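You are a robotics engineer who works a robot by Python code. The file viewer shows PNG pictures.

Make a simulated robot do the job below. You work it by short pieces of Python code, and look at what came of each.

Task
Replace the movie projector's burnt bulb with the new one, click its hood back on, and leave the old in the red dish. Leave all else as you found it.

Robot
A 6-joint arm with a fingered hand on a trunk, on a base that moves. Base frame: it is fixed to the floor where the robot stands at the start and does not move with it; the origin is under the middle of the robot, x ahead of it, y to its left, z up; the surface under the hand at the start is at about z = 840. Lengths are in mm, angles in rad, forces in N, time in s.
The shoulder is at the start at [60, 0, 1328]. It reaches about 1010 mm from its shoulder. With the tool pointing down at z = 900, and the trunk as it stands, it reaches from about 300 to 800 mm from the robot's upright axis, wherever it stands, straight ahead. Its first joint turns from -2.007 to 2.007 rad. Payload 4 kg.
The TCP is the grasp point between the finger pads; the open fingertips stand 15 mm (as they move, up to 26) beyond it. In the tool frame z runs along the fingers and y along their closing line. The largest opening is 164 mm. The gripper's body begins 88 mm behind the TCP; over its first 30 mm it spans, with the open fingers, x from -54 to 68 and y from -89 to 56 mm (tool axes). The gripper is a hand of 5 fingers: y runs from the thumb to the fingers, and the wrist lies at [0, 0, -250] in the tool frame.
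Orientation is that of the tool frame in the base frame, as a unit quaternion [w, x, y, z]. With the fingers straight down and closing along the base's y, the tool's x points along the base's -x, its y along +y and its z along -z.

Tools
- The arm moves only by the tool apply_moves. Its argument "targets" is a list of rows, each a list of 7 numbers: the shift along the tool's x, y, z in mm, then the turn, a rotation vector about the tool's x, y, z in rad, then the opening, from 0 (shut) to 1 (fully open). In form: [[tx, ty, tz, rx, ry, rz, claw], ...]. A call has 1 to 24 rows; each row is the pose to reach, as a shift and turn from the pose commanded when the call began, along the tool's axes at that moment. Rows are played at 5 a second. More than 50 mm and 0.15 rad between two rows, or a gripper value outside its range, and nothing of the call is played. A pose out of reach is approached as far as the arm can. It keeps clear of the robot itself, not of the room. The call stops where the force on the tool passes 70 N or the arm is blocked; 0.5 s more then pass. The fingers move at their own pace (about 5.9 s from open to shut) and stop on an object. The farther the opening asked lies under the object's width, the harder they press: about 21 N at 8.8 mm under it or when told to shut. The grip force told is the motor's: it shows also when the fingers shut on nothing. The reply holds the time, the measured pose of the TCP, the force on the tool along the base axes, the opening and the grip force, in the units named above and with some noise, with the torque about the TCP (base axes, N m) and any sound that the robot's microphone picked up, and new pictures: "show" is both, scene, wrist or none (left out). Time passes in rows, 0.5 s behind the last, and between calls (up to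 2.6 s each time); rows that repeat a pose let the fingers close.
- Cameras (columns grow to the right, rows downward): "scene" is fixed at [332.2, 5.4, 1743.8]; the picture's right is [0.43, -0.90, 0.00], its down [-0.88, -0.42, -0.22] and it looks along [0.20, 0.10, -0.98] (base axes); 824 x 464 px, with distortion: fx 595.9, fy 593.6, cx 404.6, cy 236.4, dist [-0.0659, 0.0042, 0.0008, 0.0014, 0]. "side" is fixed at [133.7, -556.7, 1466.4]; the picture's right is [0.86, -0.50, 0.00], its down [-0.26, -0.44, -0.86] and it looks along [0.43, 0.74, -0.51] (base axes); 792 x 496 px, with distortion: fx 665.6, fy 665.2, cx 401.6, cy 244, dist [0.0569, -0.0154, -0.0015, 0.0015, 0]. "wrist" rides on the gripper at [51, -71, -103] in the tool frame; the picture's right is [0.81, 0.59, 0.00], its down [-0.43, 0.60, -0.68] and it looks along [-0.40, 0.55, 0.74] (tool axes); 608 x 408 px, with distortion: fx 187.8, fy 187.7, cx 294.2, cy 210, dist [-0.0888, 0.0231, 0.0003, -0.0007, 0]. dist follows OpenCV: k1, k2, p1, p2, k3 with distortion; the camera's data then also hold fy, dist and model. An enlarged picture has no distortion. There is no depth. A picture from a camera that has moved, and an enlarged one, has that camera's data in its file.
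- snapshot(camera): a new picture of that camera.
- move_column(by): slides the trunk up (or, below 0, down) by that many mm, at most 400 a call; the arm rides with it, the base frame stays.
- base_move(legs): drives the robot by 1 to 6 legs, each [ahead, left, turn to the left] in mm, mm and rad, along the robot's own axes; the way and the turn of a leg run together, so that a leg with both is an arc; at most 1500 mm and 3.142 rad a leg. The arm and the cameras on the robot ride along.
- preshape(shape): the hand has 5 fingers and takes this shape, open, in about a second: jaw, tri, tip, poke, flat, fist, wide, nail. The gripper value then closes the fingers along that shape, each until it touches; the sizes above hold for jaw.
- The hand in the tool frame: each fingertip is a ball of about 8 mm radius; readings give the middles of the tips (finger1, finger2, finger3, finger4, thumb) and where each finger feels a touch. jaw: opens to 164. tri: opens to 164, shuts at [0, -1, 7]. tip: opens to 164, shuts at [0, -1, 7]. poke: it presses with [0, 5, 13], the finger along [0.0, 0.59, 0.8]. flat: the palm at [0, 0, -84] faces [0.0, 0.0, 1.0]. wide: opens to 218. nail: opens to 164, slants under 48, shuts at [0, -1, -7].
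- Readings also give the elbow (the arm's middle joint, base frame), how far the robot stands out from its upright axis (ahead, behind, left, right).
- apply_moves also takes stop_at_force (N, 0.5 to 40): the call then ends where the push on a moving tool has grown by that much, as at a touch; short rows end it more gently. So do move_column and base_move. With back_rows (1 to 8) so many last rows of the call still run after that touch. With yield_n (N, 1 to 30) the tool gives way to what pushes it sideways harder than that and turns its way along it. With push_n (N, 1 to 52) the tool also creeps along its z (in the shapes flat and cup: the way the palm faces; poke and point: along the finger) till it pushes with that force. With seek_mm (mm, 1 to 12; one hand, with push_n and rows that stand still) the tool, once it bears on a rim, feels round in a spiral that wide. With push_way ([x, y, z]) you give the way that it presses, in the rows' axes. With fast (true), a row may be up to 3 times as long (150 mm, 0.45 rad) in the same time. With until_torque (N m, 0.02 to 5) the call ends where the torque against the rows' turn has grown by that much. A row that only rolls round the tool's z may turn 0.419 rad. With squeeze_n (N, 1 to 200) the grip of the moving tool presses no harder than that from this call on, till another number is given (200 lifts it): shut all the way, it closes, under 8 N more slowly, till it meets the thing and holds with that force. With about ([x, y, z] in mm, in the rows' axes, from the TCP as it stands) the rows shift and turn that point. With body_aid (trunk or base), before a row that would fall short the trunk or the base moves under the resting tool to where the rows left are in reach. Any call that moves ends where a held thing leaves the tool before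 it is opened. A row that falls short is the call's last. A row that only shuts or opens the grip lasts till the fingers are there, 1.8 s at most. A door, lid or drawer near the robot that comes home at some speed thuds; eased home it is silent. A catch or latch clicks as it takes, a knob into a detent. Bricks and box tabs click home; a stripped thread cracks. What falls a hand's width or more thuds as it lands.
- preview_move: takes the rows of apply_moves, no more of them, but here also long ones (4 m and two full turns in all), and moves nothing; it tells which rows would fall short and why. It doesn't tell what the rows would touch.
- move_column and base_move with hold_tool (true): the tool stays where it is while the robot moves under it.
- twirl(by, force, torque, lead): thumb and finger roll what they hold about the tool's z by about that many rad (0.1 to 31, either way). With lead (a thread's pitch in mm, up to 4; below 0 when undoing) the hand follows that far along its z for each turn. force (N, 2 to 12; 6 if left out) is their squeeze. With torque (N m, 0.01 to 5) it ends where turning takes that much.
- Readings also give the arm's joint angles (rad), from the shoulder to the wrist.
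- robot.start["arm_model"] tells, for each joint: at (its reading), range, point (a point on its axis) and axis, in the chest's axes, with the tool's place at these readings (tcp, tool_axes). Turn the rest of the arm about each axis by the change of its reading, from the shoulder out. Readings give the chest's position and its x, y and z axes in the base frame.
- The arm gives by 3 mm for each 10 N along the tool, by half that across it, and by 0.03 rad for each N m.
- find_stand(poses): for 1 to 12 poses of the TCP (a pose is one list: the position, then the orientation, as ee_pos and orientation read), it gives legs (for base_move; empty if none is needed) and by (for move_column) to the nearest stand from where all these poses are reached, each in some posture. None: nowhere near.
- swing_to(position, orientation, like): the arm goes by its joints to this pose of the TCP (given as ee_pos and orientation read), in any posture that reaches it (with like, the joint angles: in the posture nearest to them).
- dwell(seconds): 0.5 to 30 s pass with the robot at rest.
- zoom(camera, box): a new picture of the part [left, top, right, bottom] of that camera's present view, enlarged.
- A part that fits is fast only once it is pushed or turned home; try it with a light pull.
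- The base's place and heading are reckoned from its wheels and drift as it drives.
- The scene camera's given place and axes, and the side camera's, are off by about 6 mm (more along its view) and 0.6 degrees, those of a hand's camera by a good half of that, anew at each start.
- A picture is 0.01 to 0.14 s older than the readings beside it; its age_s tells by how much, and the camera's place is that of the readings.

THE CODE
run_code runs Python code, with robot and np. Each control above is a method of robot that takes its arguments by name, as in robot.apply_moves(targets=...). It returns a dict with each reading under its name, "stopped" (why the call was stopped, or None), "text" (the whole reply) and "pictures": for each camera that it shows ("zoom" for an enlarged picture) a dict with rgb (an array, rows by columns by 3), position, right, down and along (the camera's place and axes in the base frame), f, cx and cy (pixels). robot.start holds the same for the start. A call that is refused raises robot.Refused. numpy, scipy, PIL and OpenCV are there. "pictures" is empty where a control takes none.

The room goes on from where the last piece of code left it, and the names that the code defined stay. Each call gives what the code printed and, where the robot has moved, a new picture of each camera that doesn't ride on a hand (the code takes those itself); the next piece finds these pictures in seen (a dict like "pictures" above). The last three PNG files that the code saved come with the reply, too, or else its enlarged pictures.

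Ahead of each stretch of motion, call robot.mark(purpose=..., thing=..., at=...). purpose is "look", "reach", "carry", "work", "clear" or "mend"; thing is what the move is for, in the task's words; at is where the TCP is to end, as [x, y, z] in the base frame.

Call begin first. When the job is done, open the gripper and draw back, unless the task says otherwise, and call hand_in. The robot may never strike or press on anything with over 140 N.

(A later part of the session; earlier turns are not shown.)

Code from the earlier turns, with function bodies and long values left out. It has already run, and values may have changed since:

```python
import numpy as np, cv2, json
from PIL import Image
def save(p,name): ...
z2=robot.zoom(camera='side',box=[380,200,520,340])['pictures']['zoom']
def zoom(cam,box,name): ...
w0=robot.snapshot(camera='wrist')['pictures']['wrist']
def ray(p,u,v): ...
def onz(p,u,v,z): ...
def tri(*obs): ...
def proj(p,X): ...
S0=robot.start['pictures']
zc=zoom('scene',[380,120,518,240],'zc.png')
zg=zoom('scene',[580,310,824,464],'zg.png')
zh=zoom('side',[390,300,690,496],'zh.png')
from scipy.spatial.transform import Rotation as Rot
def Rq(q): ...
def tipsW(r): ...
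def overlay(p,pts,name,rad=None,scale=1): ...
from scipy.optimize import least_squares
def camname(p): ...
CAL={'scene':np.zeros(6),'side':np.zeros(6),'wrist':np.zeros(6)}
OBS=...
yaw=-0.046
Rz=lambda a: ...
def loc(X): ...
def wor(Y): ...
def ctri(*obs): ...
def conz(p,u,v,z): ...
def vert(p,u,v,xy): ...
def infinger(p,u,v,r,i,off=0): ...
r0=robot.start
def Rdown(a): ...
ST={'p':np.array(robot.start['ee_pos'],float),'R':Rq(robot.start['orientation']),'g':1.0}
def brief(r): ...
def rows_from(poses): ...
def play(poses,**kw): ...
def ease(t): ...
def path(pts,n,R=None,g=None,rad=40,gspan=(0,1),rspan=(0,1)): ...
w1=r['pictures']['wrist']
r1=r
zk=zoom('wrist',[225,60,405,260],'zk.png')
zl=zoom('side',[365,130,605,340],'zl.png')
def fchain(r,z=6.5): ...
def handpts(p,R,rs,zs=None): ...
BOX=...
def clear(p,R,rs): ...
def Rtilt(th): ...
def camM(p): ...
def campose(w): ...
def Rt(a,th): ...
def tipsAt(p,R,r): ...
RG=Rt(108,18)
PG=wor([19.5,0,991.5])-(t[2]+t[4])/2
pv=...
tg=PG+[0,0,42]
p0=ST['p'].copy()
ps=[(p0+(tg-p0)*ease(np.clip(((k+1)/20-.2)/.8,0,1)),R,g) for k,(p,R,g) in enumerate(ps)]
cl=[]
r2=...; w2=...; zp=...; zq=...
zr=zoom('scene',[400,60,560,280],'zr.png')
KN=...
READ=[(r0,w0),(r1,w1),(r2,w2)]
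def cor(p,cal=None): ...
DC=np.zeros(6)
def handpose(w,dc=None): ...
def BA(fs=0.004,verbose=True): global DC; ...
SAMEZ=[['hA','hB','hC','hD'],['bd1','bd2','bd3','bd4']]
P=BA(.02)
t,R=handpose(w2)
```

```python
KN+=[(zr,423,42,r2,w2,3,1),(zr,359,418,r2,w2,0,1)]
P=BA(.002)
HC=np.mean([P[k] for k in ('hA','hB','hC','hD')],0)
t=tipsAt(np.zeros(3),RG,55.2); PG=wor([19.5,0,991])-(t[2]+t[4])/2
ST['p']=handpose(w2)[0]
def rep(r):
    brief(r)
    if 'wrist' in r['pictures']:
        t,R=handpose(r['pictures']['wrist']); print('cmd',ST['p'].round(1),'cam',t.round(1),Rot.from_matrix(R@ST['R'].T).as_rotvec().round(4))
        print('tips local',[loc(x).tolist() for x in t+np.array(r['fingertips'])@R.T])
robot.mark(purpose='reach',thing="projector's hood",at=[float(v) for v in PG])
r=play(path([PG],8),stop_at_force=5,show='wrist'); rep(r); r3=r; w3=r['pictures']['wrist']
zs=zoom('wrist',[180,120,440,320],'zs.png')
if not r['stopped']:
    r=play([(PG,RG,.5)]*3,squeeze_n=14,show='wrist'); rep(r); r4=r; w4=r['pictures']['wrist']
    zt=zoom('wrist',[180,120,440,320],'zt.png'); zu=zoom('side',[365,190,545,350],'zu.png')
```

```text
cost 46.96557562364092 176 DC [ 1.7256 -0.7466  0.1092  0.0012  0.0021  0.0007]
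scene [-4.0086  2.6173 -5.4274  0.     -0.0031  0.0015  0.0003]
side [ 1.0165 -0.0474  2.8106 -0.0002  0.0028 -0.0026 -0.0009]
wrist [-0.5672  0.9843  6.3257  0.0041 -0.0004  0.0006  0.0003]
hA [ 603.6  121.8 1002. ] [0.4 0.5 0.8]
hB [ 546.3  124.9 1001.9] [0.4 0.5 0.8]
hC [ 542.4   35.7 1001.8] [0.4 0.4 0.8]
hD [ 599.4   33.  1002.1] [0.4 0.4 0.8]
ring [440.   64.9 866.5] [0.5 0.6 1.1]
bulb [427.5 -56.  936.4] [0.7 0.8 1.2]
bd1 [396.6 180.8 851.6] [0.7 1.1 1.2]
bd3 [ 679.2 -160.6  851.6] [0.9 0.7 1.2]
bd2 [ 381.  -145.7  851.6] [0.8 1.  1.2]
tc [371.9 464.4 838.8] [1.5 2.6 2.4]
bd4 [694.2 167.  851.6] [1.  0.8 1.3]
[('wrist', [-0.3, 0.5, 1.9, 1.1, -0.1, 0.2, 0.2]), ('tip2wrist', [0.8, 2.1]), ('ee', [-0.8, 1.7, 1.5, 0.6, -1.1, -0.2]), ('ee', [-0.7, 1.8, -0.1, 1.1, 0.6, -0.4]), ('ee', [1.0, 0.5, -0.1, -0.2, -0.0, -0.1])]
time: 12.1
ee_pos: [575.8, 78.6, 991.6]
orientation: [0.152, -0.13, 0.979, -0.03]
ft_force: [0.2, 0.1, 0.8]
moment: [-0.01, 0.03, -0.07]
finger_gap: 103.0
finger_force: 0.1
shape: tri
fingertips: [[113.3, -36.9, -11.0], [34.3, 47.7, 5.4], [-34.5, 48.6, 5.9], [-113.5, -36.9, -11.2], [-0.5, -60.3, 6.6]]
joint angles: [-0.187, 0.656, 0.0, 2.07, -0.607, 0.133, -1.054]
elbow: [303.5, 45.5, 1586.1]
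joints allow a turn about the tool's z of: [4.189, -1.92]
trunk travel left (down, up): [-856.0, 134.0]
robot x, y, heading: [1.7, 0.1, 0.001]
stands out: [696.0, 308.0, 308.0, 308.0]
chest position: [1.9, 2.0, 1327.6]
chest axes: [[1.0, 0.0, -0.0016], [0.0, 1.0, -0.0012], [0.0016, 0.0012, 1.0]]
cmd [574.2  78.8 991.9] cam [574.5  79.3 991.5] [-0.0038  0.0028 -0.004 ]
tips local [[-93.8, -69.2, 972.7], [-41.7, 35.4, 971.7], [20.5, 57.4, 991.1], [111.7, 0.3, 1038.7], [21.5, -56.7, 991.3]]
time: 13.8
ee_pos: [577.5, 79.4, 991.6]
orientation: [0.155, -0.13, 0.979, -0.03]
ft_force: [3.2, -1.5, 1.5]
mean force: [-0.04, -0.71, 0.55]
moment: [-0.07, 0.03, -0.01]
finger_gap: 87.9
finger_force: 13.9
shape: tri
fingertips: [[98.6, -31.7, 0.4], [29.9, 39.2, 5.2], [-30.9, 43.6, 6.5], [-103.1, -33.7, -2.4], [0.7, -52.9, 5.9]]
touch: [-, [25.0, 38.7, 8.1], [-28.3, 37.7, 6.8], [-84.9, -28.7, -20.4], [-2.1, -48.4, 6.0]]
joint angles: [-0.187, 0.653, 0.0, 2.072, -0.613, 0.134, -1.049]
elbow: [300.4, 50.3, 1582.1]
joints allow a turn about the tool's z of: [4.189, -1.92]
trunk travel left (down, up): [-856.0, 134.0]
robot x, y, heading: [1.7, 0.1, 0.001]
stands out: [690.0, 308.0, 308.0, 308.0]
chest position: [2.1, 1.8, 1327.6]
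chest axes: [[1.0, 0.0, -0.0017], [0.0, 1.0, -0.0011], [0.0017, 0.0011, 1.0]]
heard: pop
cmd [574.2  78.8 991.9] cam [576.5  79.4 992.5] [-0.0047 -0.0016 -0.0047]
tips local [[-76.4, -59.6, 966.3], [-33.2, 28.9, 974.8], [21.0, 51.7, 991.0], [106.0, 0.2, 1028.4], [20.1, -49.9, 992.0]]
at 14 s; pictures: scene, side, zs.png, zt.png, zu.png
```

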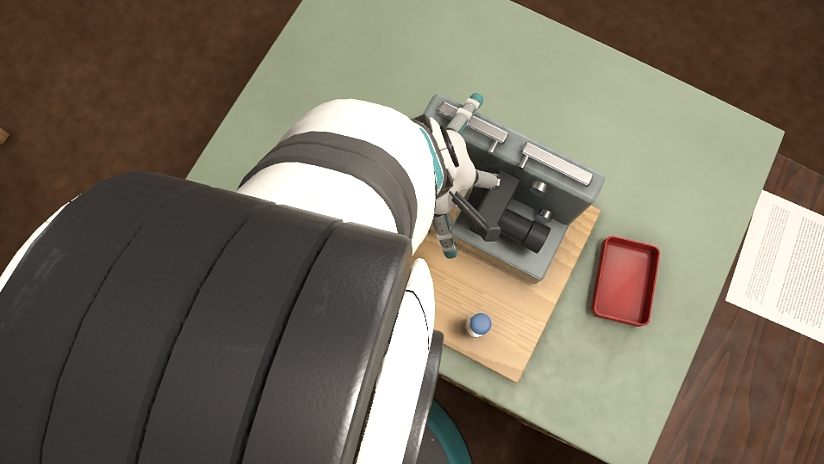

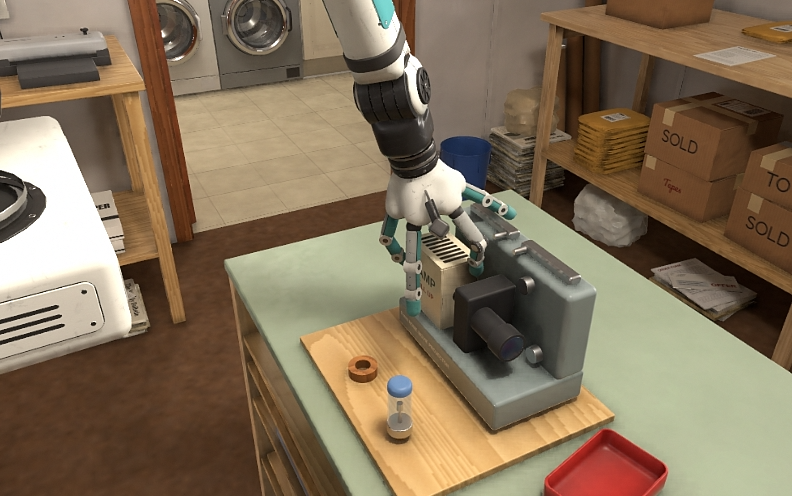

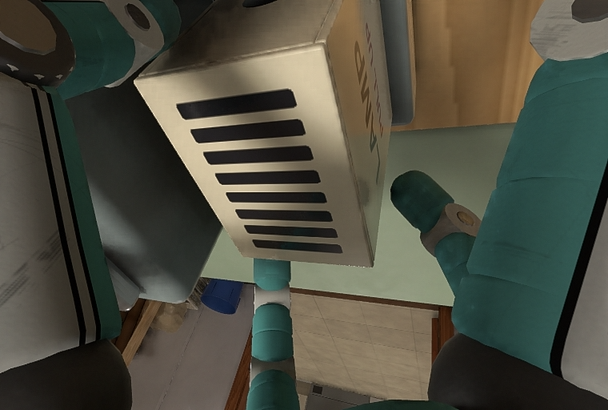

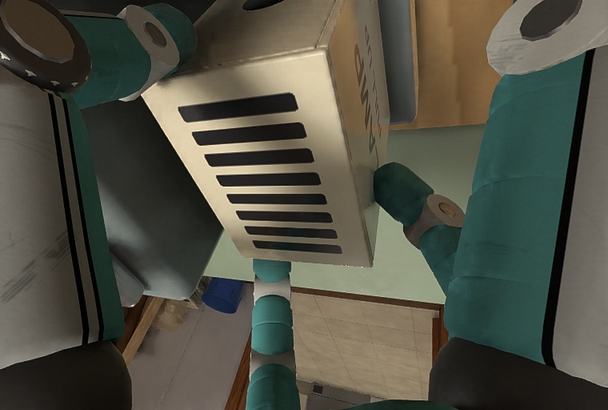

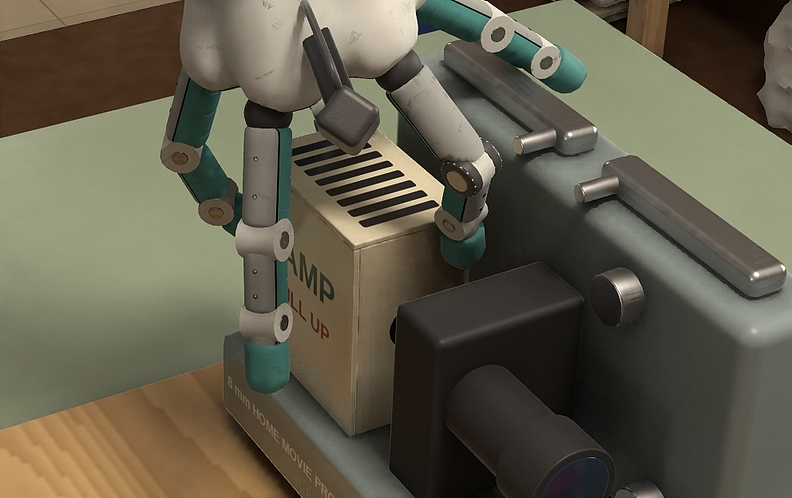

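```python
from scipy import ndimage as ndi
def rays(q,uv):
    uv=np.asarray(uv,float)
    d=np.c_[(uv[:,0]-q['cx'])/q['f'],(uv[:,1]-q['cy'])/q.get('fy',q['f']),np.ones(len(uv))]@camM(q).T
    return d/np.linalg.norm(d,axis=1)[:,None]
def rectify(p,t,R,s=8):
    xs,ys=np.meshgrid(np.arange(-35,35,1/s),np.arange(-50,50,1/s))
    uv=proj(cor(p),t+np.c_[xs.ravel(),ys.ravel(),0*xs.ravel()]@R.T).astype(np.float32)
    return cv2.remap(np.asarray(p['rgb']).astype(np.uint8),uv[:,0].reshape(xs.shape),uv[:,1].reshape(xs.shape),cv2.INTER_CUBIC)
ims=[rectify(p,HC,Rz(yaw)) for p in (zc,zp,zs,zt)]
Image.fromarray(np.hstack(ims)).resize((1400,500)).save('o1.png')
for im in ims[:3]:
    g=im.astype(float).mean(2); lab,n=ndi.label(g<100)
    for i,sl in enumerate(ndi.find_objects(lab)):
        m=lab==i+1; a=m.sum()/64
        if 100<a<300:
            yy,xx=np.nonzero(m); print(round(xx.mean()/8-35,2),round(yy.mean()/8-50,2),round(xx.std()/8*12**.5,2),round(yy.std()/8*12**.5,2),end=' | ')
    print()
```

```text
0.02 -32.73 36.99 5.56 | -0.09 -23.42 37.03 5.5 | 0.01 -14.1 37.02 5.57 | -0.06 -4.39 37.0 5.58 | -0.0 5.05 37.03 5.24 | -0.03 14.5 37.04 5.6 | -0.06 23.84 37.08 5.52 | 0.05 33.41 37.1 5.55 | 
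0.79 -32.3 36.71 5.88 | 0.5 -22.98 36.8 5.68 | 0.36 -13.67 36.89 5.74 | 0.36 -4.04 37.11 5.65 | 0.35 5.42 37.23 5.29 | 0.4 14.87 37.31 5.66 | 0.24 24.21 37.38 5.66 | 0.12 33.81 37.44 5.97 |
at 14 s; pictures: o1.png
```

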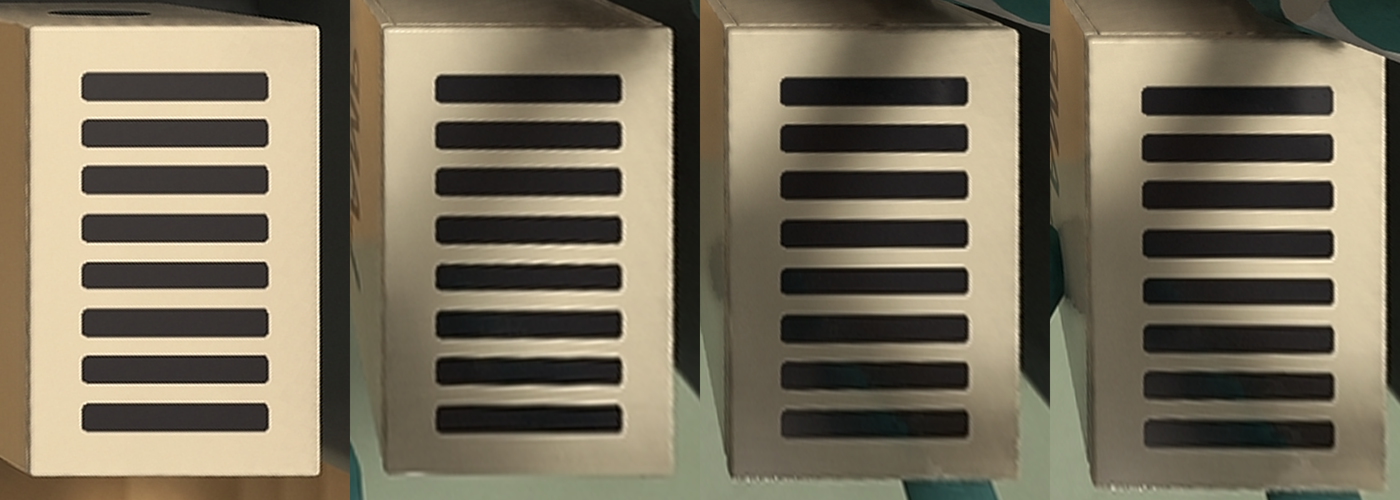

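```python
SY=np.array([-32.73,-23.42,-14.1,-4.39,5.05,14.5,23.84,33.41]);SW=np.array([5.56,5.5,5.57,5.58,5.24,5.6,5.52,5.55])
EP=[];EN=[]
for y,w in zip(SY,SW):
    for s in (-1,1):
        for x in np.linspace(-16,16,17): EP.append([x,y+s*w/2,0]);EN.append([0,s,0])
        for dy in (-1.2,-.4,.4,1.2): EP.append([s*18.52,y+dy,0]);EN.append([s,0,0])
EP=np.array(EP);EN=np.array(EN,float)
def hoodfit(p,t,R,spans=(2.4,1.8,1.2,1.0)):
    q=cor(p); g=np.asarray(p['rgb']).astype(float).mean(2)
    for sp in spans:
        ss=np.linspace(-sp,sp,41)
        X=EP[:,None]+ss[None,:,None]*EN[:,None]
        uv=proj(q,t+X.reshape(-1,3)@R.T)
        I=ndi.map_coordinates(g,[uv[:,1],uv[:,0]],order=3,mode='nearest').reshape(len(EP),-1)
        G=ndi.gaussian_filter1d(I,2,axis=1,order=1,mode='nearest')
        W=np.maximum(G-0.5*G.max(1,keepdims=True),0); ok=(G.max(1)*41/sp>15)
        s0=(W*ss).sum(1)/(W.sum(1)+1e-9)
        obs=proj(q,t+(EP+s0[:,None]*EN)@R.T)[ok]
        tang=np.cross(EN,[0,0,1.]); a=proj(q,t+EP@R.T); d=proj(q,t+(EP+tang)@R.T)-a; nn=np.c_[d[:,1],-d[:,0]]; nn/=np.linalg.norm(nn,axis=1)[:,None]
        nn*=np.sign(((proj(q,t+(EP+EN)@R.T)-a)*nn).sum(1))[:,None]
        def res(x): return ((proj(q,t+x[:3]+EP[ok]@(Rot.from_rotvec(x[3:6]).as_matrix()@R).T)-obs)*nn[ok]).sum(1)+x[6]
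        s=least_squares(res,np.zeros(7),loss='soft_l1',f_scale=.4,x_scale=[1,1,1,.02,.02,.02,1])
        t=t+s.x[:3];R=Rot.from_rotvec(s.x[3:6]).as_matrix()@R
    print('hood top',t.round(2),'rot deg',np.degrees(Rot.from_matrix(Rz(-yaw)@R).as_rotvec()).round(2),'bottom',(t+R@[0,0,-98]).round(2),'rms',np.sqrt(np.mean(s.fun**2)).round(2),ok.sum())
    return t,R
Hp=hoodfit(zp,HC,Rz(yaw));Hk=hoodfit(zk,HC,Rz(yaw));Hs=hoodfit(zs,HC+[0,1,0],Rz(yaw));Ht=hoodfit(zt,HC+[2.5,3,0],Rz(yaw))
def hoodedges(p,t,R,name,scale=1,h=98):
    im=np.ascontiguousarray(np.asarray(p['rgb']).astype(np.uint8)).copy()
    if scale!=1: im=cv2.resize(im,None,fx=scale,fy=scale,interpolation=cv2.INTER_CUBIC)
    V=np.array([[x,y,z] for x in (-28.6,28.6) for y in (-44.6,44.6) for z in (0,-h)])
    for i in range(8):
        for b in (1,2,4):
            if not i&b:
                for s in np.linspace(0,1,9):
                    uv=(proj(cor(p),t+R@(V[i]*(1-s)+V[i|b]*s))+.5)*scale-.5
                    cv2.circle(im,(int(uv[0]*16),int(uv[1]*16)),14,(255,0,0),-1,cv2.LINE_AA,4)
    Image.fromarray(im).save(name)
zv=zoom('side',[380,200,520,340],'zv.png'); hoodedges(zv,HC,Rz(yaw),'o1.png',2);hoodedges(z2,HC,Rz(yaw),'o2.png',2)
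```

```text
hood top [ 573.58   79.2  1001.98] rot deg [-0.19 -0.31 -0.22] bottom [574.1   78.86 903.98] rms 0.1 336
hood top [ 573.42   78.31 1001.32] rot deg [ 0.2  -0.17 -0.14] bottom [573.73  78.64 903.32] rms 0.05 336
hood top [ 572.36   79.46 1002.52] rot deg [-0.15 -0.18 -0.23] bottom [572.66  79.19 904.52] rms 0.11 336
hood top [ 574.61   80.65 1003.27] rot deg [-0.53 -0.89 -0.66] bottom [576.07  79.66 905.28] rms 0.11 336
at 14 s; pictures: zv.png, o1.png, o2.png
```

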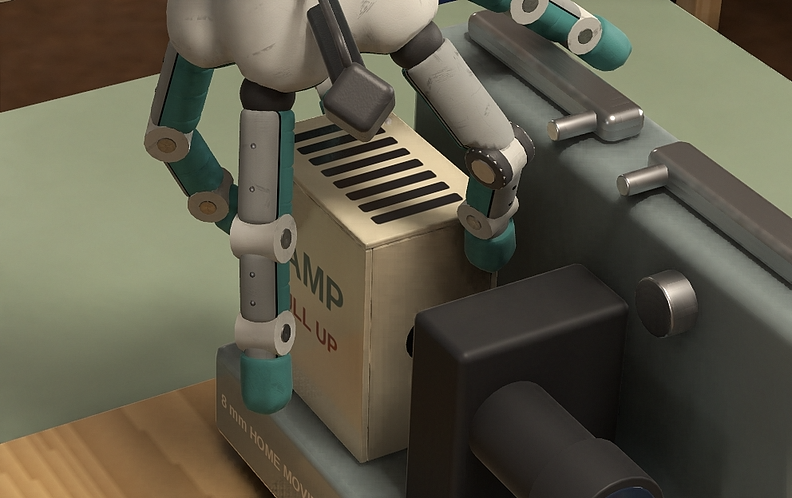

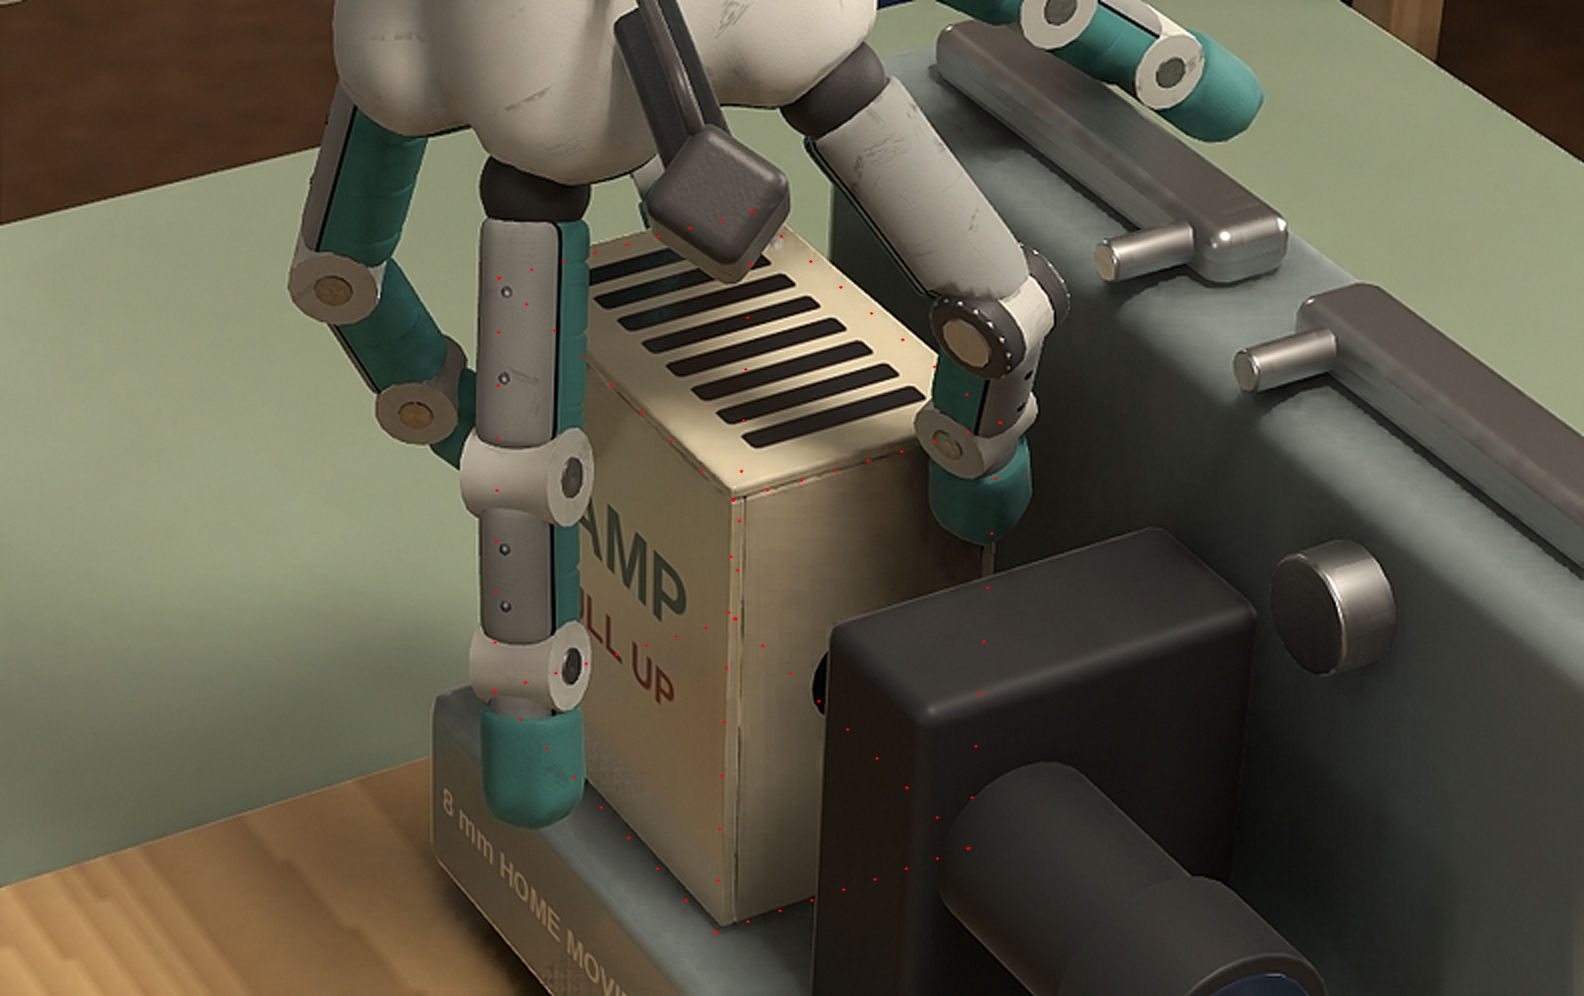

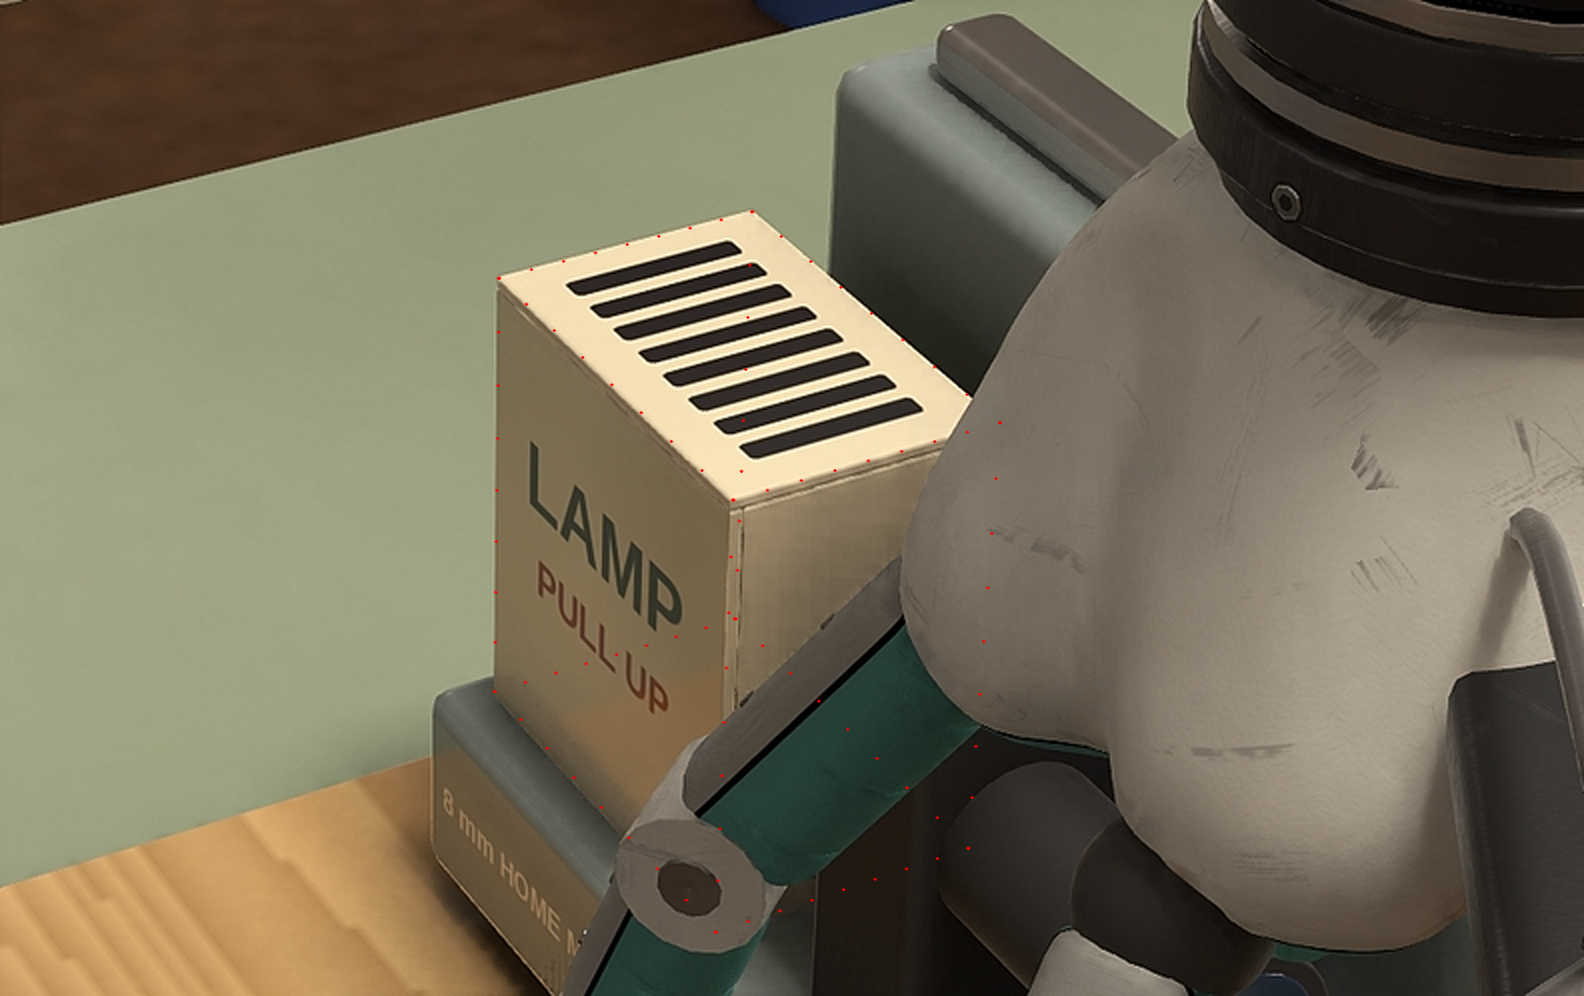

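```python
robot.mark(purpose='work',thing="projector's hood",at=[float(v) for v in PG+[0,0,114]])
r=play(path([PG+[0,0,114]],12),stop_at_force=18,show='wrist'); rep(r); r5=r; w5=r['pictures']['wrist']
zw=zoom('wrist',[180,120,440,320],'zw.png')
def carry(H,wa,wb):
    Ma,Mb=camM(cor(wa)),camM(cor(wb)); D=Rot.from_matrix(Mb@Ma.T).as_matrix()
    return cor(wb)['position']+D@(H[0]-cor(wa)['position']),D@H[1]
Hw=hoodfit(zw,*carry(Ht,w4,w5))
zx=zoom('side',[365,130,545,350],'zx.png')
zy=zoom('side',[390,230,500,340],'zy.png')
```

```text
time: 18.9
ee_pos: [574.2, 78.3, 1105.6]
orientation: [0.153, -0.129, 0.979, -0.03]
ft_force: [0.6, 0.2, -1.2]
moment: [-0.01, 0.0, 0.0]
finger_gap: 87.8
finger_force: 14.1
shape: tri
fingertips: [[95.7, -31.2, 2.6], [29.0, 41.0, 7.3], [-30.8, 42.5, 5.8], [-92.8, -29.4, 3.9], [0.1, -52.4, 6.6]]
touch: [-, [23.7, 39.1, 7.6], [-30.0, 38.0, 6.3], -, [-2.3, -47.2, 7.1]]
joint angles: [-0.187, 0.379, 0.0, 2.108, -0.22, 0.356, -1.452]
elbow: [221.3, 33.2, 1640.4]
joints allow a turn about the tool's z of: [4.363, -1.571]
trunk travel left (down, up): [-856.0, 134.0]
robot x, y, heading: [1.7, 0.1, 0.001]
stands out: [680.0, 308.0, 308.0, 308.0]
chest position: [1.6, 1.9, 1327.6]
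chest axes: [[1.0, 0.0, -0.0013], [0.0, 1.0, -0.0011], [0.0013, 0.0011, 1.0]]
cmd [ 574.2   78.8 1105.9] cam [ 573.9   79.  1105.9] [-0.0038  0.0021 -0.004 ]
tips local [[-75.9, -58.8, 1078.7], [-35.0, 30.3, 1086.5], [18.3, 50.1, 1105.2], [94.8, 0.7, 1132.1], [18.1, -49.7, 1104.8]]
hood top [ 571.72   80.72 1116.48] rot deg [ 0.07 -2.23 -1.1 ] bottom [ 575.54   80.63 1018.55] rms 0.11 336
at 19 s; pictures: scene, side, zw.png, zx.png, zy.png
```

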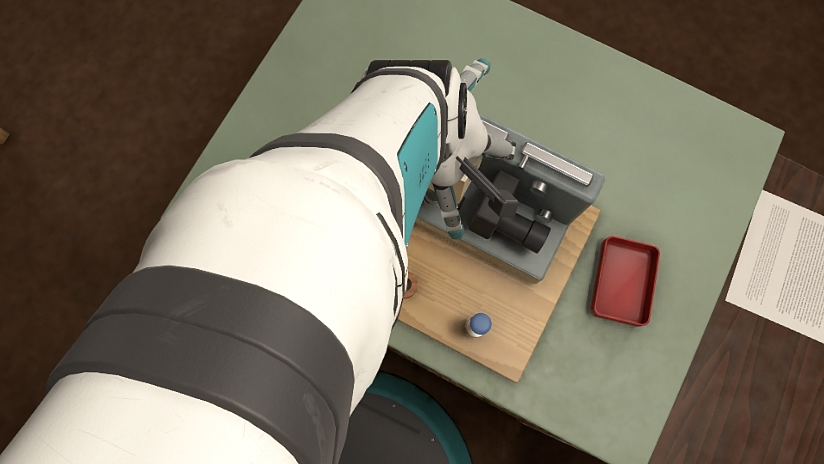

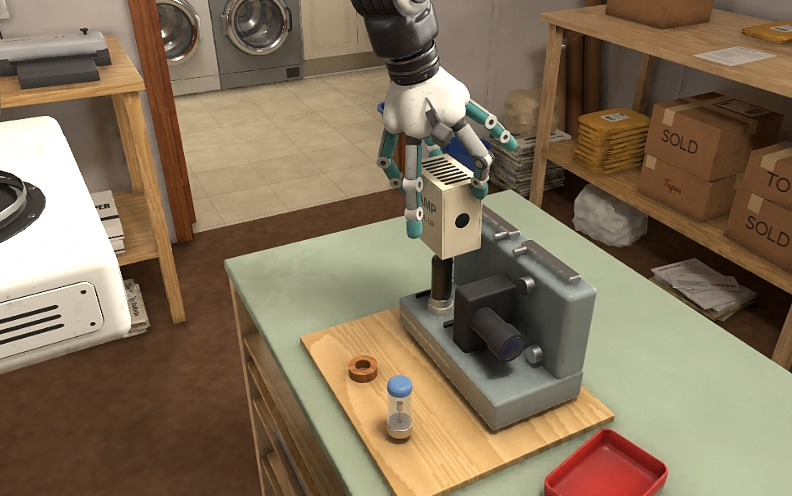

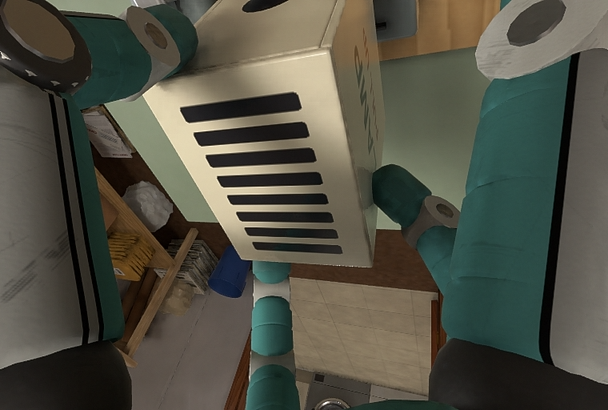

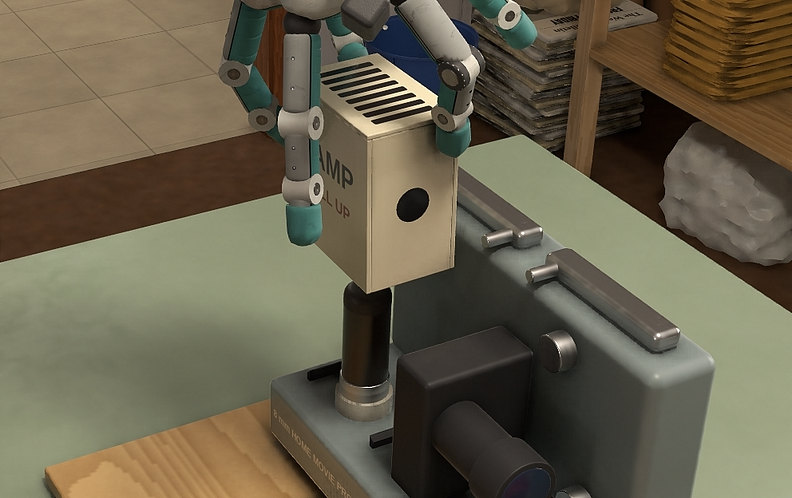

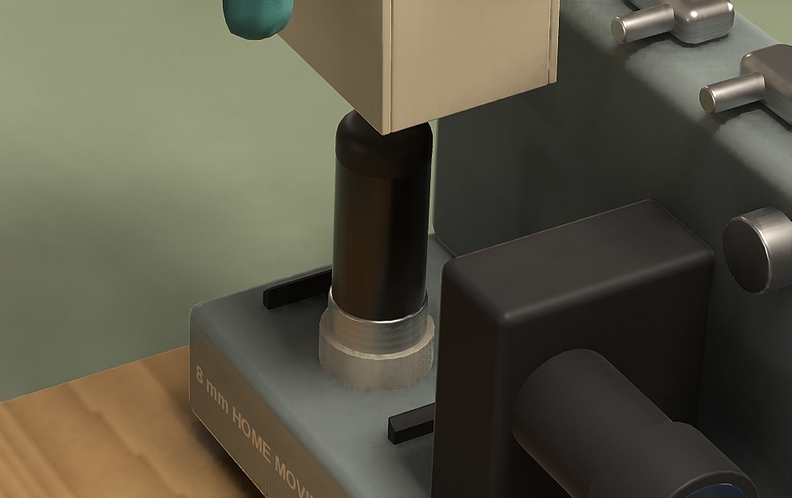

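```python
AM=robot.start['arm_model']
def fk(q,chest=np.array([1.8,2,1327.6])):
    T=np.eye(4)
    for i in range(7):
        ax=np.array(AM['axis'][i]); 
        if not ax.any(): continue
        Ri=Rot.from_rotvec(ax/np.linalg.norm(ax)*(q[i]-AM['at'][i])).as_matrix(); pt=np.array(AM['point'][i])
        Ti=np.eye(4);Ti[:3,:3]=Ri;Ti[:3,3]=pt-Ri@pt; T=T@Ti
    return T[:3,:3]@AM['tcp']+T[:3,3]+chest,T[:3,:3]@np.array(AM['tool_axes']).T
def ik(p,R,q0):
    def res(q):
        a,b=fk(q); return np.r_[a-p,300*Rot.from_matrix(b@R.T).as_rotvec(),.05*(q-q0)]
    return least_squares(res,np.array(q0,float)).x
def jpath(ps,q0,every=2):
    q=np.array(q0,float)
    for k,(p,R,g) in enumerate(ps):
        q=ik(p,R,q)
        if k%every==0 or k==len(ps)-1: print(k,p.round(0),q.round(2))
    return q
print(fk(r5['joint angles'])[0])
def place(H,w,top,Rh):
    # commanded pose that brings the held thing from pose H to (top,Rh)
    t,R=handpose(w); D=Rh@H[1].T
    return np.array(top)+D@(t-H[0]),D@ST['R']
TOP=np.array([630,300,939.5]); dy=0.2
PD,RD=place(Hw,w5,TOP,Rz(yaw+dy))
ps=path([PD+[0,0,172],PD+[0,0,10]],20,R=RD,rad=90,rspan=(0,.75))
jpath(ps+[(PD,RD,.5)],r5['joint angles'])
print(proj(cor(S0['side']),TOP),proj(cor(S0['scene']),[630,300,840]))
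```

```text
[ 574.13702481   80.0560086  1107.07878838]
0 [ 575.   81. 1106.] [-0.19  0.38 -0.    2.1  -0.2   0.36 -1.48]
2 [ 580.  100. 1105.] [-0.22  0.4  -0.    2.07 -0.21  0.37 -1.46]
4 [ 588.  133. 1105.] [-0.28  0.44  0.    2.02 -0.21  0.4  -1.44]
6 [ 600.  176. 1104.] [-0.35  0.49  0.    1.93 -0.2   0.44 -1.42]
8 [ 613.  225. 1102.] [-0.42  0.56  0.    1.82 -0.19  0.5  -1.4 ]
10 [ 625.  273. 1083.] [-0.49  0.66  0.    1.7  -0.19  0.53 -1.38]
12 [ 631.  296. 1039.] [-0.51  0.78  0.    1.62 -0.2   0.49 -1.37]
14 [632. 299. 995.] [-0.51  0.87  0.    1.59 -0.22  0.43 -1.35]
16 [632. 299. 961.] [-0.51  0.94  0.    1.56 -0.24  0.39 -1.33]
18 [632. 299. 941.] [-0.51  0.99  0.    1.54 -0.26  0.36 -1.31]
20 [632. 299. 929.] [-0.51  1.01  0.    1.53 -0.27  0.35 -1.3 ]
[397.46773368 213.03415583] [325.31609868 121.77615269]
at 19 s; pictures: none, as the robot has not moved
```

```python
TOP=np.array([605,305,939.5]); dy=0.2
PD,RD=place(Hw,w5,TOP,Rz(yaw+dy))
ps=path([np.array([576,200,1108]),PD+[0,0,176],PD+[0,0,10]],20,R=RD,rad=[50,90],rspan=(0.2,.8))
# check the hood's corners against the wall
t5,R5=handpose(w5)
V=np.array([[x,y,z] for x in (-28.6,28.6) for y in (-44.6,44.6) for z in (0,-100)])
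Vt=(Hw[0]+V@Hw[1].T-t5)@ST['R']
for p,R,g in ps[:11]:
    L=np.array([loc(v) for v in p+Vt@R.T]); print(L[:,0].max(),L[:,1].min(),L[:,2].min(),end=' | ')
robot.mark(purpose='carry',thing="projector's hood",at=[float(v) for v in PD])
r=play(ps,show='wrist'); rep(r); w6=r['pictures']['wrist']
z6=zoom('wrist',[180,120,440,320],'z6.png'); H6=hoodfit(z6,*carry(Hw,w5,w6))
if not r['stopped']:
    r=play([(PD+[0,0,10-k],RD,.5) for k in (2.5,5,7,8.5,10,11,12,13,14)],stop_at_force=2.5,show='wrist'); rep(r); w7=r['pictures']['wrist']; r7=r
    z7=zoom('wrist',[180,120,440,320],'z7.png'); H7=hoodfit(z7,*carry(H6,w6,w7))
    z8=zoom('side',[310,150,470,300],'z8.png')
```

```text
32.3 -40.9 1015.4 | 32.1 -33.2 1015.6 | 31.7 -21.1 1015.8 | 31.2 -5.1 1016.0 | 30.3 14.3 1016.4 | 29.0 36.7 1016.8 | 29.9 60.7 1017.1 | 33.0 85.9 1017.1 | 38.3 111.9 1016.8 | 45.4 137.9 1015.3 | 51.8 160.2 1002.0 | time: 23.2
ee_pos: [608.6, 303.9, 936.5]
orientation: [0.136, -0.239, 0.961, -0.011]
ft_force: [0.1, 0.3, -0.5]
moment: [0.03, -0.04, 0.02]
finger_gap: 87.8
finger_force: 14.1
shape: tri
fingertips: [[95.7, -31.2, 2.6], [28.3, 41.1, 7.4], [-32.0, 42.9, 5.9], [-92.8, -29.4, 3.9], [0.1, -52.4, 6.6]]
touch: [-, [22.7, 38.8, 8.5], [-29.7, 38.3, 5.6], -, [-2.5, -46.6, 6.4]]
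joint angles: [-0.545, 0.955, 0.0, 1.621, -0.316, 0.321, -1.229]
elbow: [325.7, 160.6, 1501.1]
joints allow a turn about the tool's z of: [4.189, -1.745]
trunk travel left (down, up): [-856.0, 134.0]
robot x, y, heading: [1.7, 0.1, 0.001]
stands out: [715.0, 308.0, 387.0, 308.0]
chest position: [2.9, 2.3, 1329.4]
chest axes: [[1.0, 0.0, -0.0018], [0.0, 1.0, -0.0022], [0.0018, 0.0022, 1.0]]
cmd [607.  303.7 938.9] cam [607.6 305.1 938.3] [-0.0014  0.0016  0.0041]
tips local [[-38.3, 152.6, 914.0], [-17.7, 249.2, 920.4], [30.7, 281.1, 937.2], [116.5, 249.4, 960.8], [52.2, 182.8, 936.4]]
hood top [605.79 306.59 949.03] rot deg [ 0.3   0.08 11.45] bottom [605.63 307.1  851.03] rms 0.12 336
time: 25.1
ee_pos: [609.5, 304.1, 929.3]
orientation: [0.136, -0.239, 0.961, -0.011]
ft_force: [-0.1, 0.2, 0.8]
moment: [-0.03, -0.01, 0.02]
finger_gap: 87.8
finger_force: 14.1
shape: tri
fingertips: [[95.7, -31.2, 2.6], [27.2, 41.0, 6.0], [-32.0, 42.9, 5.9], [-92.8, -29.4, 3.9], [0.1, -52.4, 6.6]]
touch: [-, [23.2, 38.7, 7.6], [-29.7, 37.8, 6.2], -, [-2.3, -47.1, 5.7]]
joint angles: [-0.545, 0.974, 0.0, 1.609, -0.326, 0.314, -1.218]
elbow: [329.0, 163.6, 1492.3]
joints allow a turn about the tool's z of: [4.189, -1.745]
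trunk travel left (down, up): [-856.0, 134.0]
robot x, y, heading: [1.7, 0.1, 0.001]
stands out: [715.0, 308.0, 387.0, 308.0]
chest position: [2.7, 2.2, 1329.4]
chest axes: [[1.0, 0.0, -0.0017], [0.0, 1.0, -0.0021], [0.0017, 0.0021, 1.0]]
stopped in row 7: the force on the tool changed by as much as was asked; the commanded pose now lies on the row's line, as far along as the tool got
cmd [609.5 304.1 929.3] cam [608.  304.7 928.8] [ 0.0003 -0.001   0.0038]
tips local [[-37.9, 152.2, 904.4], [-16.6, 249.2, 912.5], [31.2, 280.6, 927.7], [116.9, 248.9, 951.5], [52.6, 182.4, 927.0]]
hood top [606.22 306.27 939.67] rot deg [ 0.18  0.07 11.34] bottom [606.08 306.57 841.67] rms 0.11 336
at 25 s; pictures: scene, side, z6.png, z7.png, z8.png
```

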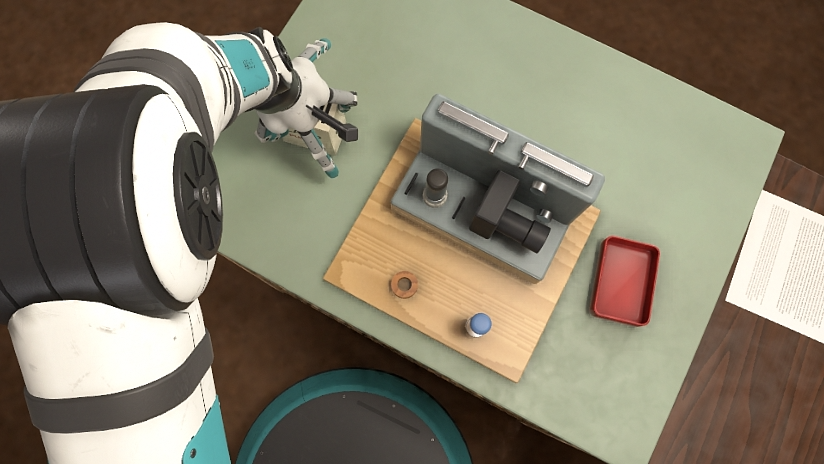

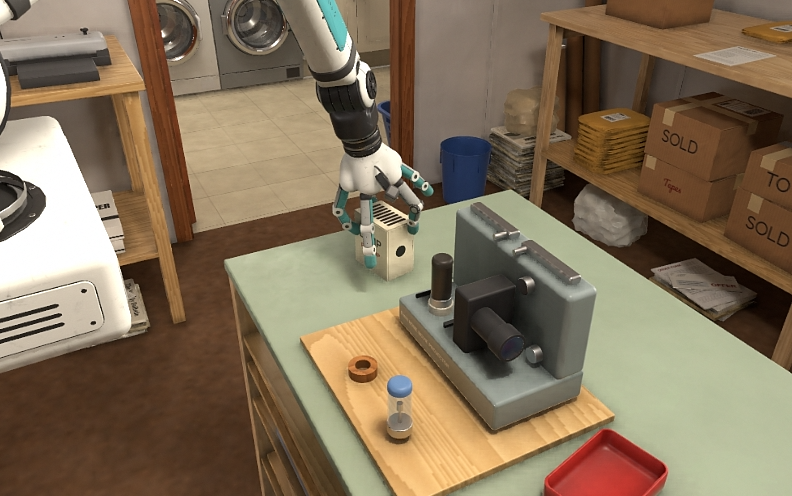

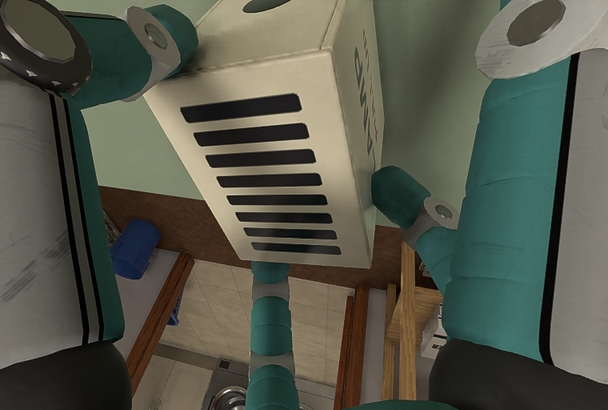

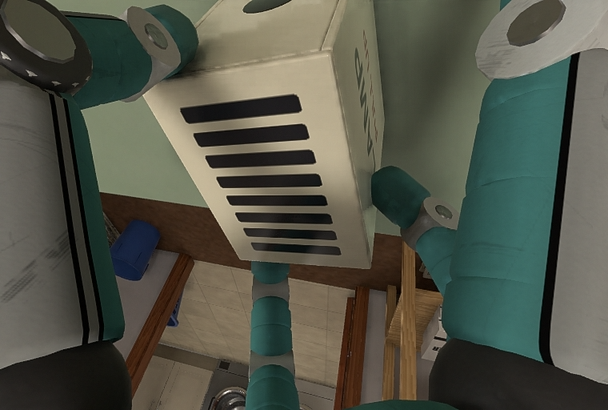

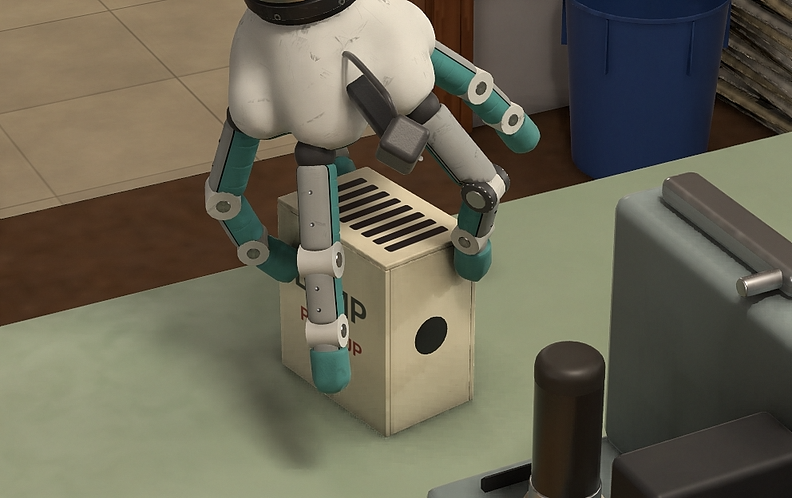

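```python
b1=zoom('scene',[385,155,490,232],'b1.png')
b2=zoom('side',[400,247,485,331],'b2.png')
b3=zoom('side',[360,367,440,451],'b3.png')
b4=robot.zoom(camera='scene',box=[430,287,530,364])['pictures']['zoom']
```

```text
at 25 s; pictures: b1.png, b2.png, b3.png
```

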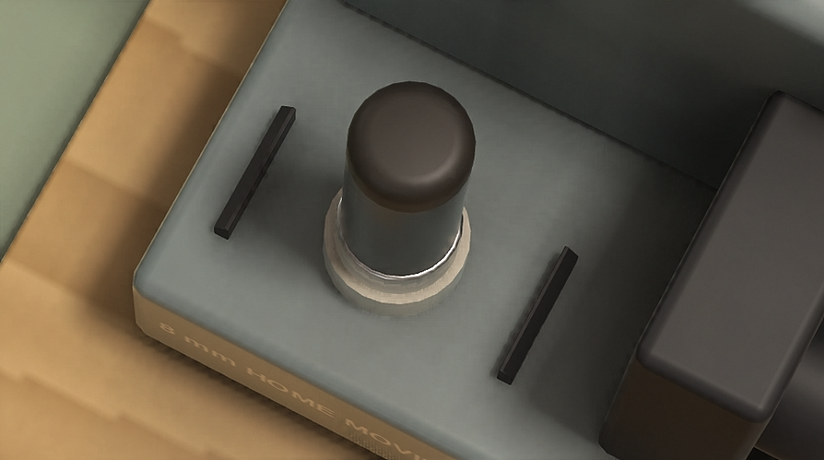

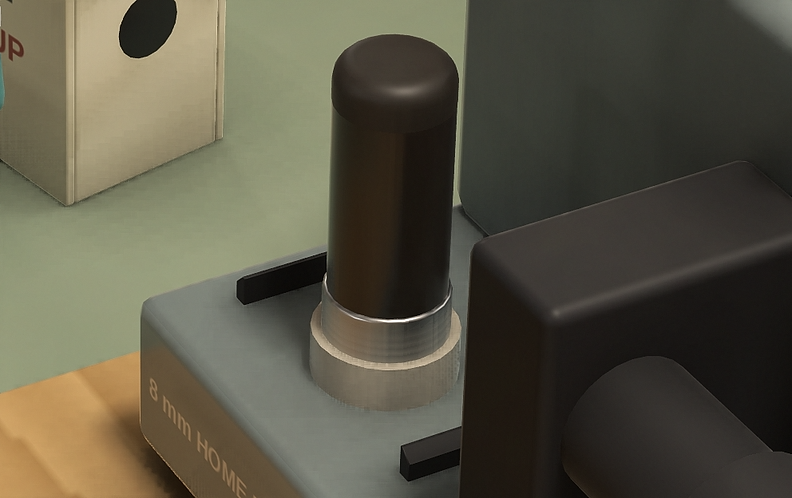

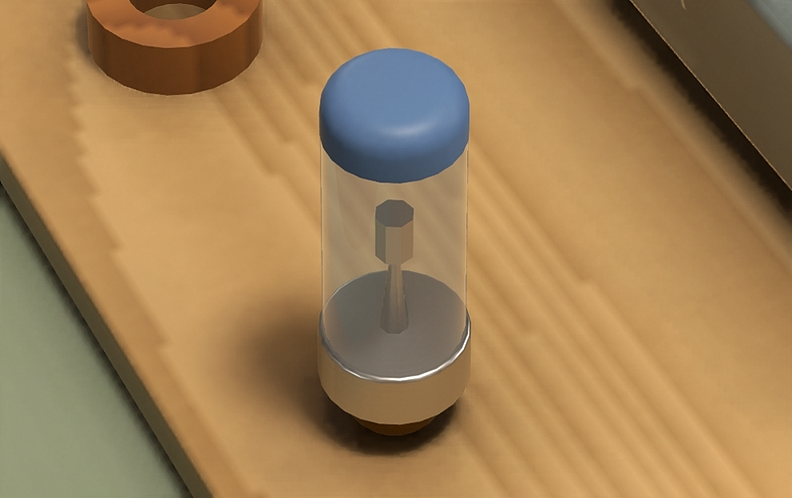

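```python
for nm,obs in [('cap',[(b1,411.5,145),(b2,395,88)]),('base top',[(b1,400,217),(b2,387,286)]),('socket top',[(b1,397,235),(b2,385,326)]),('rib1',[(b1,220,232),(b2,240,280)]),('rib2',[(b1,505,377),(b2,405,449)])]:
    g=ctri(*obs);print(nm,g,loc(g[0]))
print('rib ends',loc(conz(b1,289,107,908)),loc(conz(b1,572,250,908)))
print('wall foot',loc(conz(b1,600,130,902)),loc(conz(b1,400,32,902)))
OB=ctri((b1,411.5,145),(b2,395,88))[0]
def circ(c,r,n=36,R=np.eye(3)): return [np.array(c)+R@[r*np.cos(a),r*np.sin(a),0] for a in np.linspace(0,2*np.pi,n,endpoint=False)]
PROF=[(0,9),(-6,14.6),(-10,14.6),(-62.5,15.4),(-74,15.4),(-85,9.6)]
def bulbpts(top,R=np.eye(3),n=36): return sum([circ(np.array(top)+R@[0,0,z],r,n,R) for z,r in PROF],[])
overlay(cor(b2),bulbpts([OB[0],OB[1],988])+circ([OB[0],OB[1],914],18)+circ([OB[0],OB[1],902],18),'o1.png')
overlay(cor(b3),bulbpts(P['bulb']),'o2.png')
overlay(cor(b4),bulbpts(P['bulb']),'o3.png')
BOX.pop('hood',None)
for a in (72,108,144):
  for th in (0,4,8):
    R=Rt(a,th)
    for z in (976,970):
        p=np.array([OB[0],OB[1],z])-R@[0,0,6.5]
        print(a,th,z,clear(p,R,[22.5]*5),clear(p,R,[28]*5))
```

```text
cap (array([573.3,  79. , 981.1]), [0.3, 0.3]) [  0.4   0.2 981.1]
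base top (array([573.3,  79. , 925.5]), [0.3, 0.3]) [  0.4   0.2 925.5]
socket top (array([572.5,  78.5, 914.3]), [0.1, 0.1]) [ -0.4  -0.4 914.3]
rib1 (array([556.2, 118.7, 908.9]), [0.4, 0.4]) [-18.5  39.  908.9]
rib2 (array([552.3,  39.6, 911. ]), [0.4, 0.4]) [-18.8 -40.2 911. ]
rib ends [ 18.1  39.5 908. ] [ 18.3 -39.6 908. ]
wall foot [ 51.4 -31.3 902. ] [ 50.8  24.9 902. ]
72 0 976 {'wall': 0.5, 'arm': 8.6, 'spindle': 3.0, 'gate': 21.0} {'wall': -2.8, 'arm': 5.3, 'spindle': -0.0, 'gate': 16.6}
72 0 970 {'wall': 0.5, 'arm': 9.2, 'spindle': 3.5, 'gate': 18.7} {'wall': -2.8, 'arm': 6.4, 'spindle': 0.8, 'gate': 14.5}
72 4 976 {'wall': 3.9, 'arm': 11.9, 'spindle': 3.8, 'gate': 20.6} {'wall': 0.7, 'arm': 8.7, 'spindle': 0.2, 'gate': 16.3}
72 4 970 {'wall': 3.9, 'arm': 12.6, 'spindle': 4.8, 'gate': 18.3} {'wall': 0.7, 'arm': 9.2, 'spindle': 1.6, 'gate': 14.2}
72 8 976 {'wall': 7.6, 'arm': 15.5, 'spindle': 5.9, 'gate': 20.2} {'wall': 4.7, 'arm': 12.4, 'spindle': 2.1, 'gate': 15.9}
72 8 970 {'wall': 7.5, 'arm': 15.7, 'spindle': 6.6, 'gate': 17.8} {'wall': 4.4, 'arm': 12.4, 'spindle': 2.6, 'gate': 13.7}
108 0 976 {'wall': -9.6, 'arm': -1.3, 'spindle': 20.1, 'gate': 21.0} {'wall': -13.2, 'arm': -5.4, 'spindle': 18.8, 'gate': 16.6}
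108 0 970 {'wall': -9.6, 'arm': -0.6, 'spindle': 20.3, 'gate': 18.7} {'wall': -13.6, 'arm': -4.1, 'spindle': 19.2, 'gate': 14.5}
108 4 976 {'wall': -6.2, 'arm': 1.8, 'spindle': 23.4, 'gate': 21.4} {'wall': -9.3, 'arm': -2.1, 'spindle': 22.1, 'gate': 17.0}
108 4 970 {'wall': -6.2, 'arm': 2.8, 'spindle': 24.0, 'gate': 19.1} {'wall': -10.1, 'arm': -1.3, 'spindle': 23.0, 'gate': 14.9}
108 8 976 {'wall': -1.8, 'arm': 5.5, 'spindle': 26.7, 'gate': 21.7} {'wall': -4.2, 'arm': 1.6, 'spindle': 25.5, 'gate': 17.3}
108 8 970 {'wall': -2.5, 'arm': 5.6, 'spindle': 27.6, 'gate': 19.4} {'wall': -6.4, 'arm': 1.6, 'spindle': 26.3, 'gate': 15.2}
144 0 976 {'wall': 0.5, 'arm': 8.6, 'spindle': 3.0, 'gate': 21.0} {'wall': -2.8, 'arm': 5.3, 'spindle': -0.0, 'gate': 16.6}
144 0 970 {'wall': 0.5, 'arm': 9.2, 'spindle': 3.5, 'gate': 18.7} {'wall': -2.8, 'arm': 6.4, 'spindle': 0.8, 'gate': 14.5}
144 4 976 {'wall': 3.9, 'arm': 11.9, 'spindle': 3.8, 'gate': 20.6} {'wall': 0.7, 'arm': 8.7, 'spindle': 0.2, 'gate': 16.3}
144 4 970 {'wall': 3.9, 'arm': 12.6, 'spindle': 4.8, 'gate': 18.3} {'wall': 0.7, 'arm': 9.2, 'spindle': 1.6, 'gate': 14.2}
144 8 976 {'wall': 7.6, 'arm': 15.5, 'spindle': 5.9, 'gate': 20.2} {'wall': 4.7, 'arm': 12.4, 'spindle': 2.1, 'gate': 15.9}
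144 8 970 {'wall': 7.5, 'arm': 15.7, 'spindle': 6.6, 'gate': 17.8} {'wall': 4.4, 'arm': 12.4, 'spindle': 2.6, 'gate': 13.7}
at 25 s; pictures: o1.png, o2.png, o3.png
```

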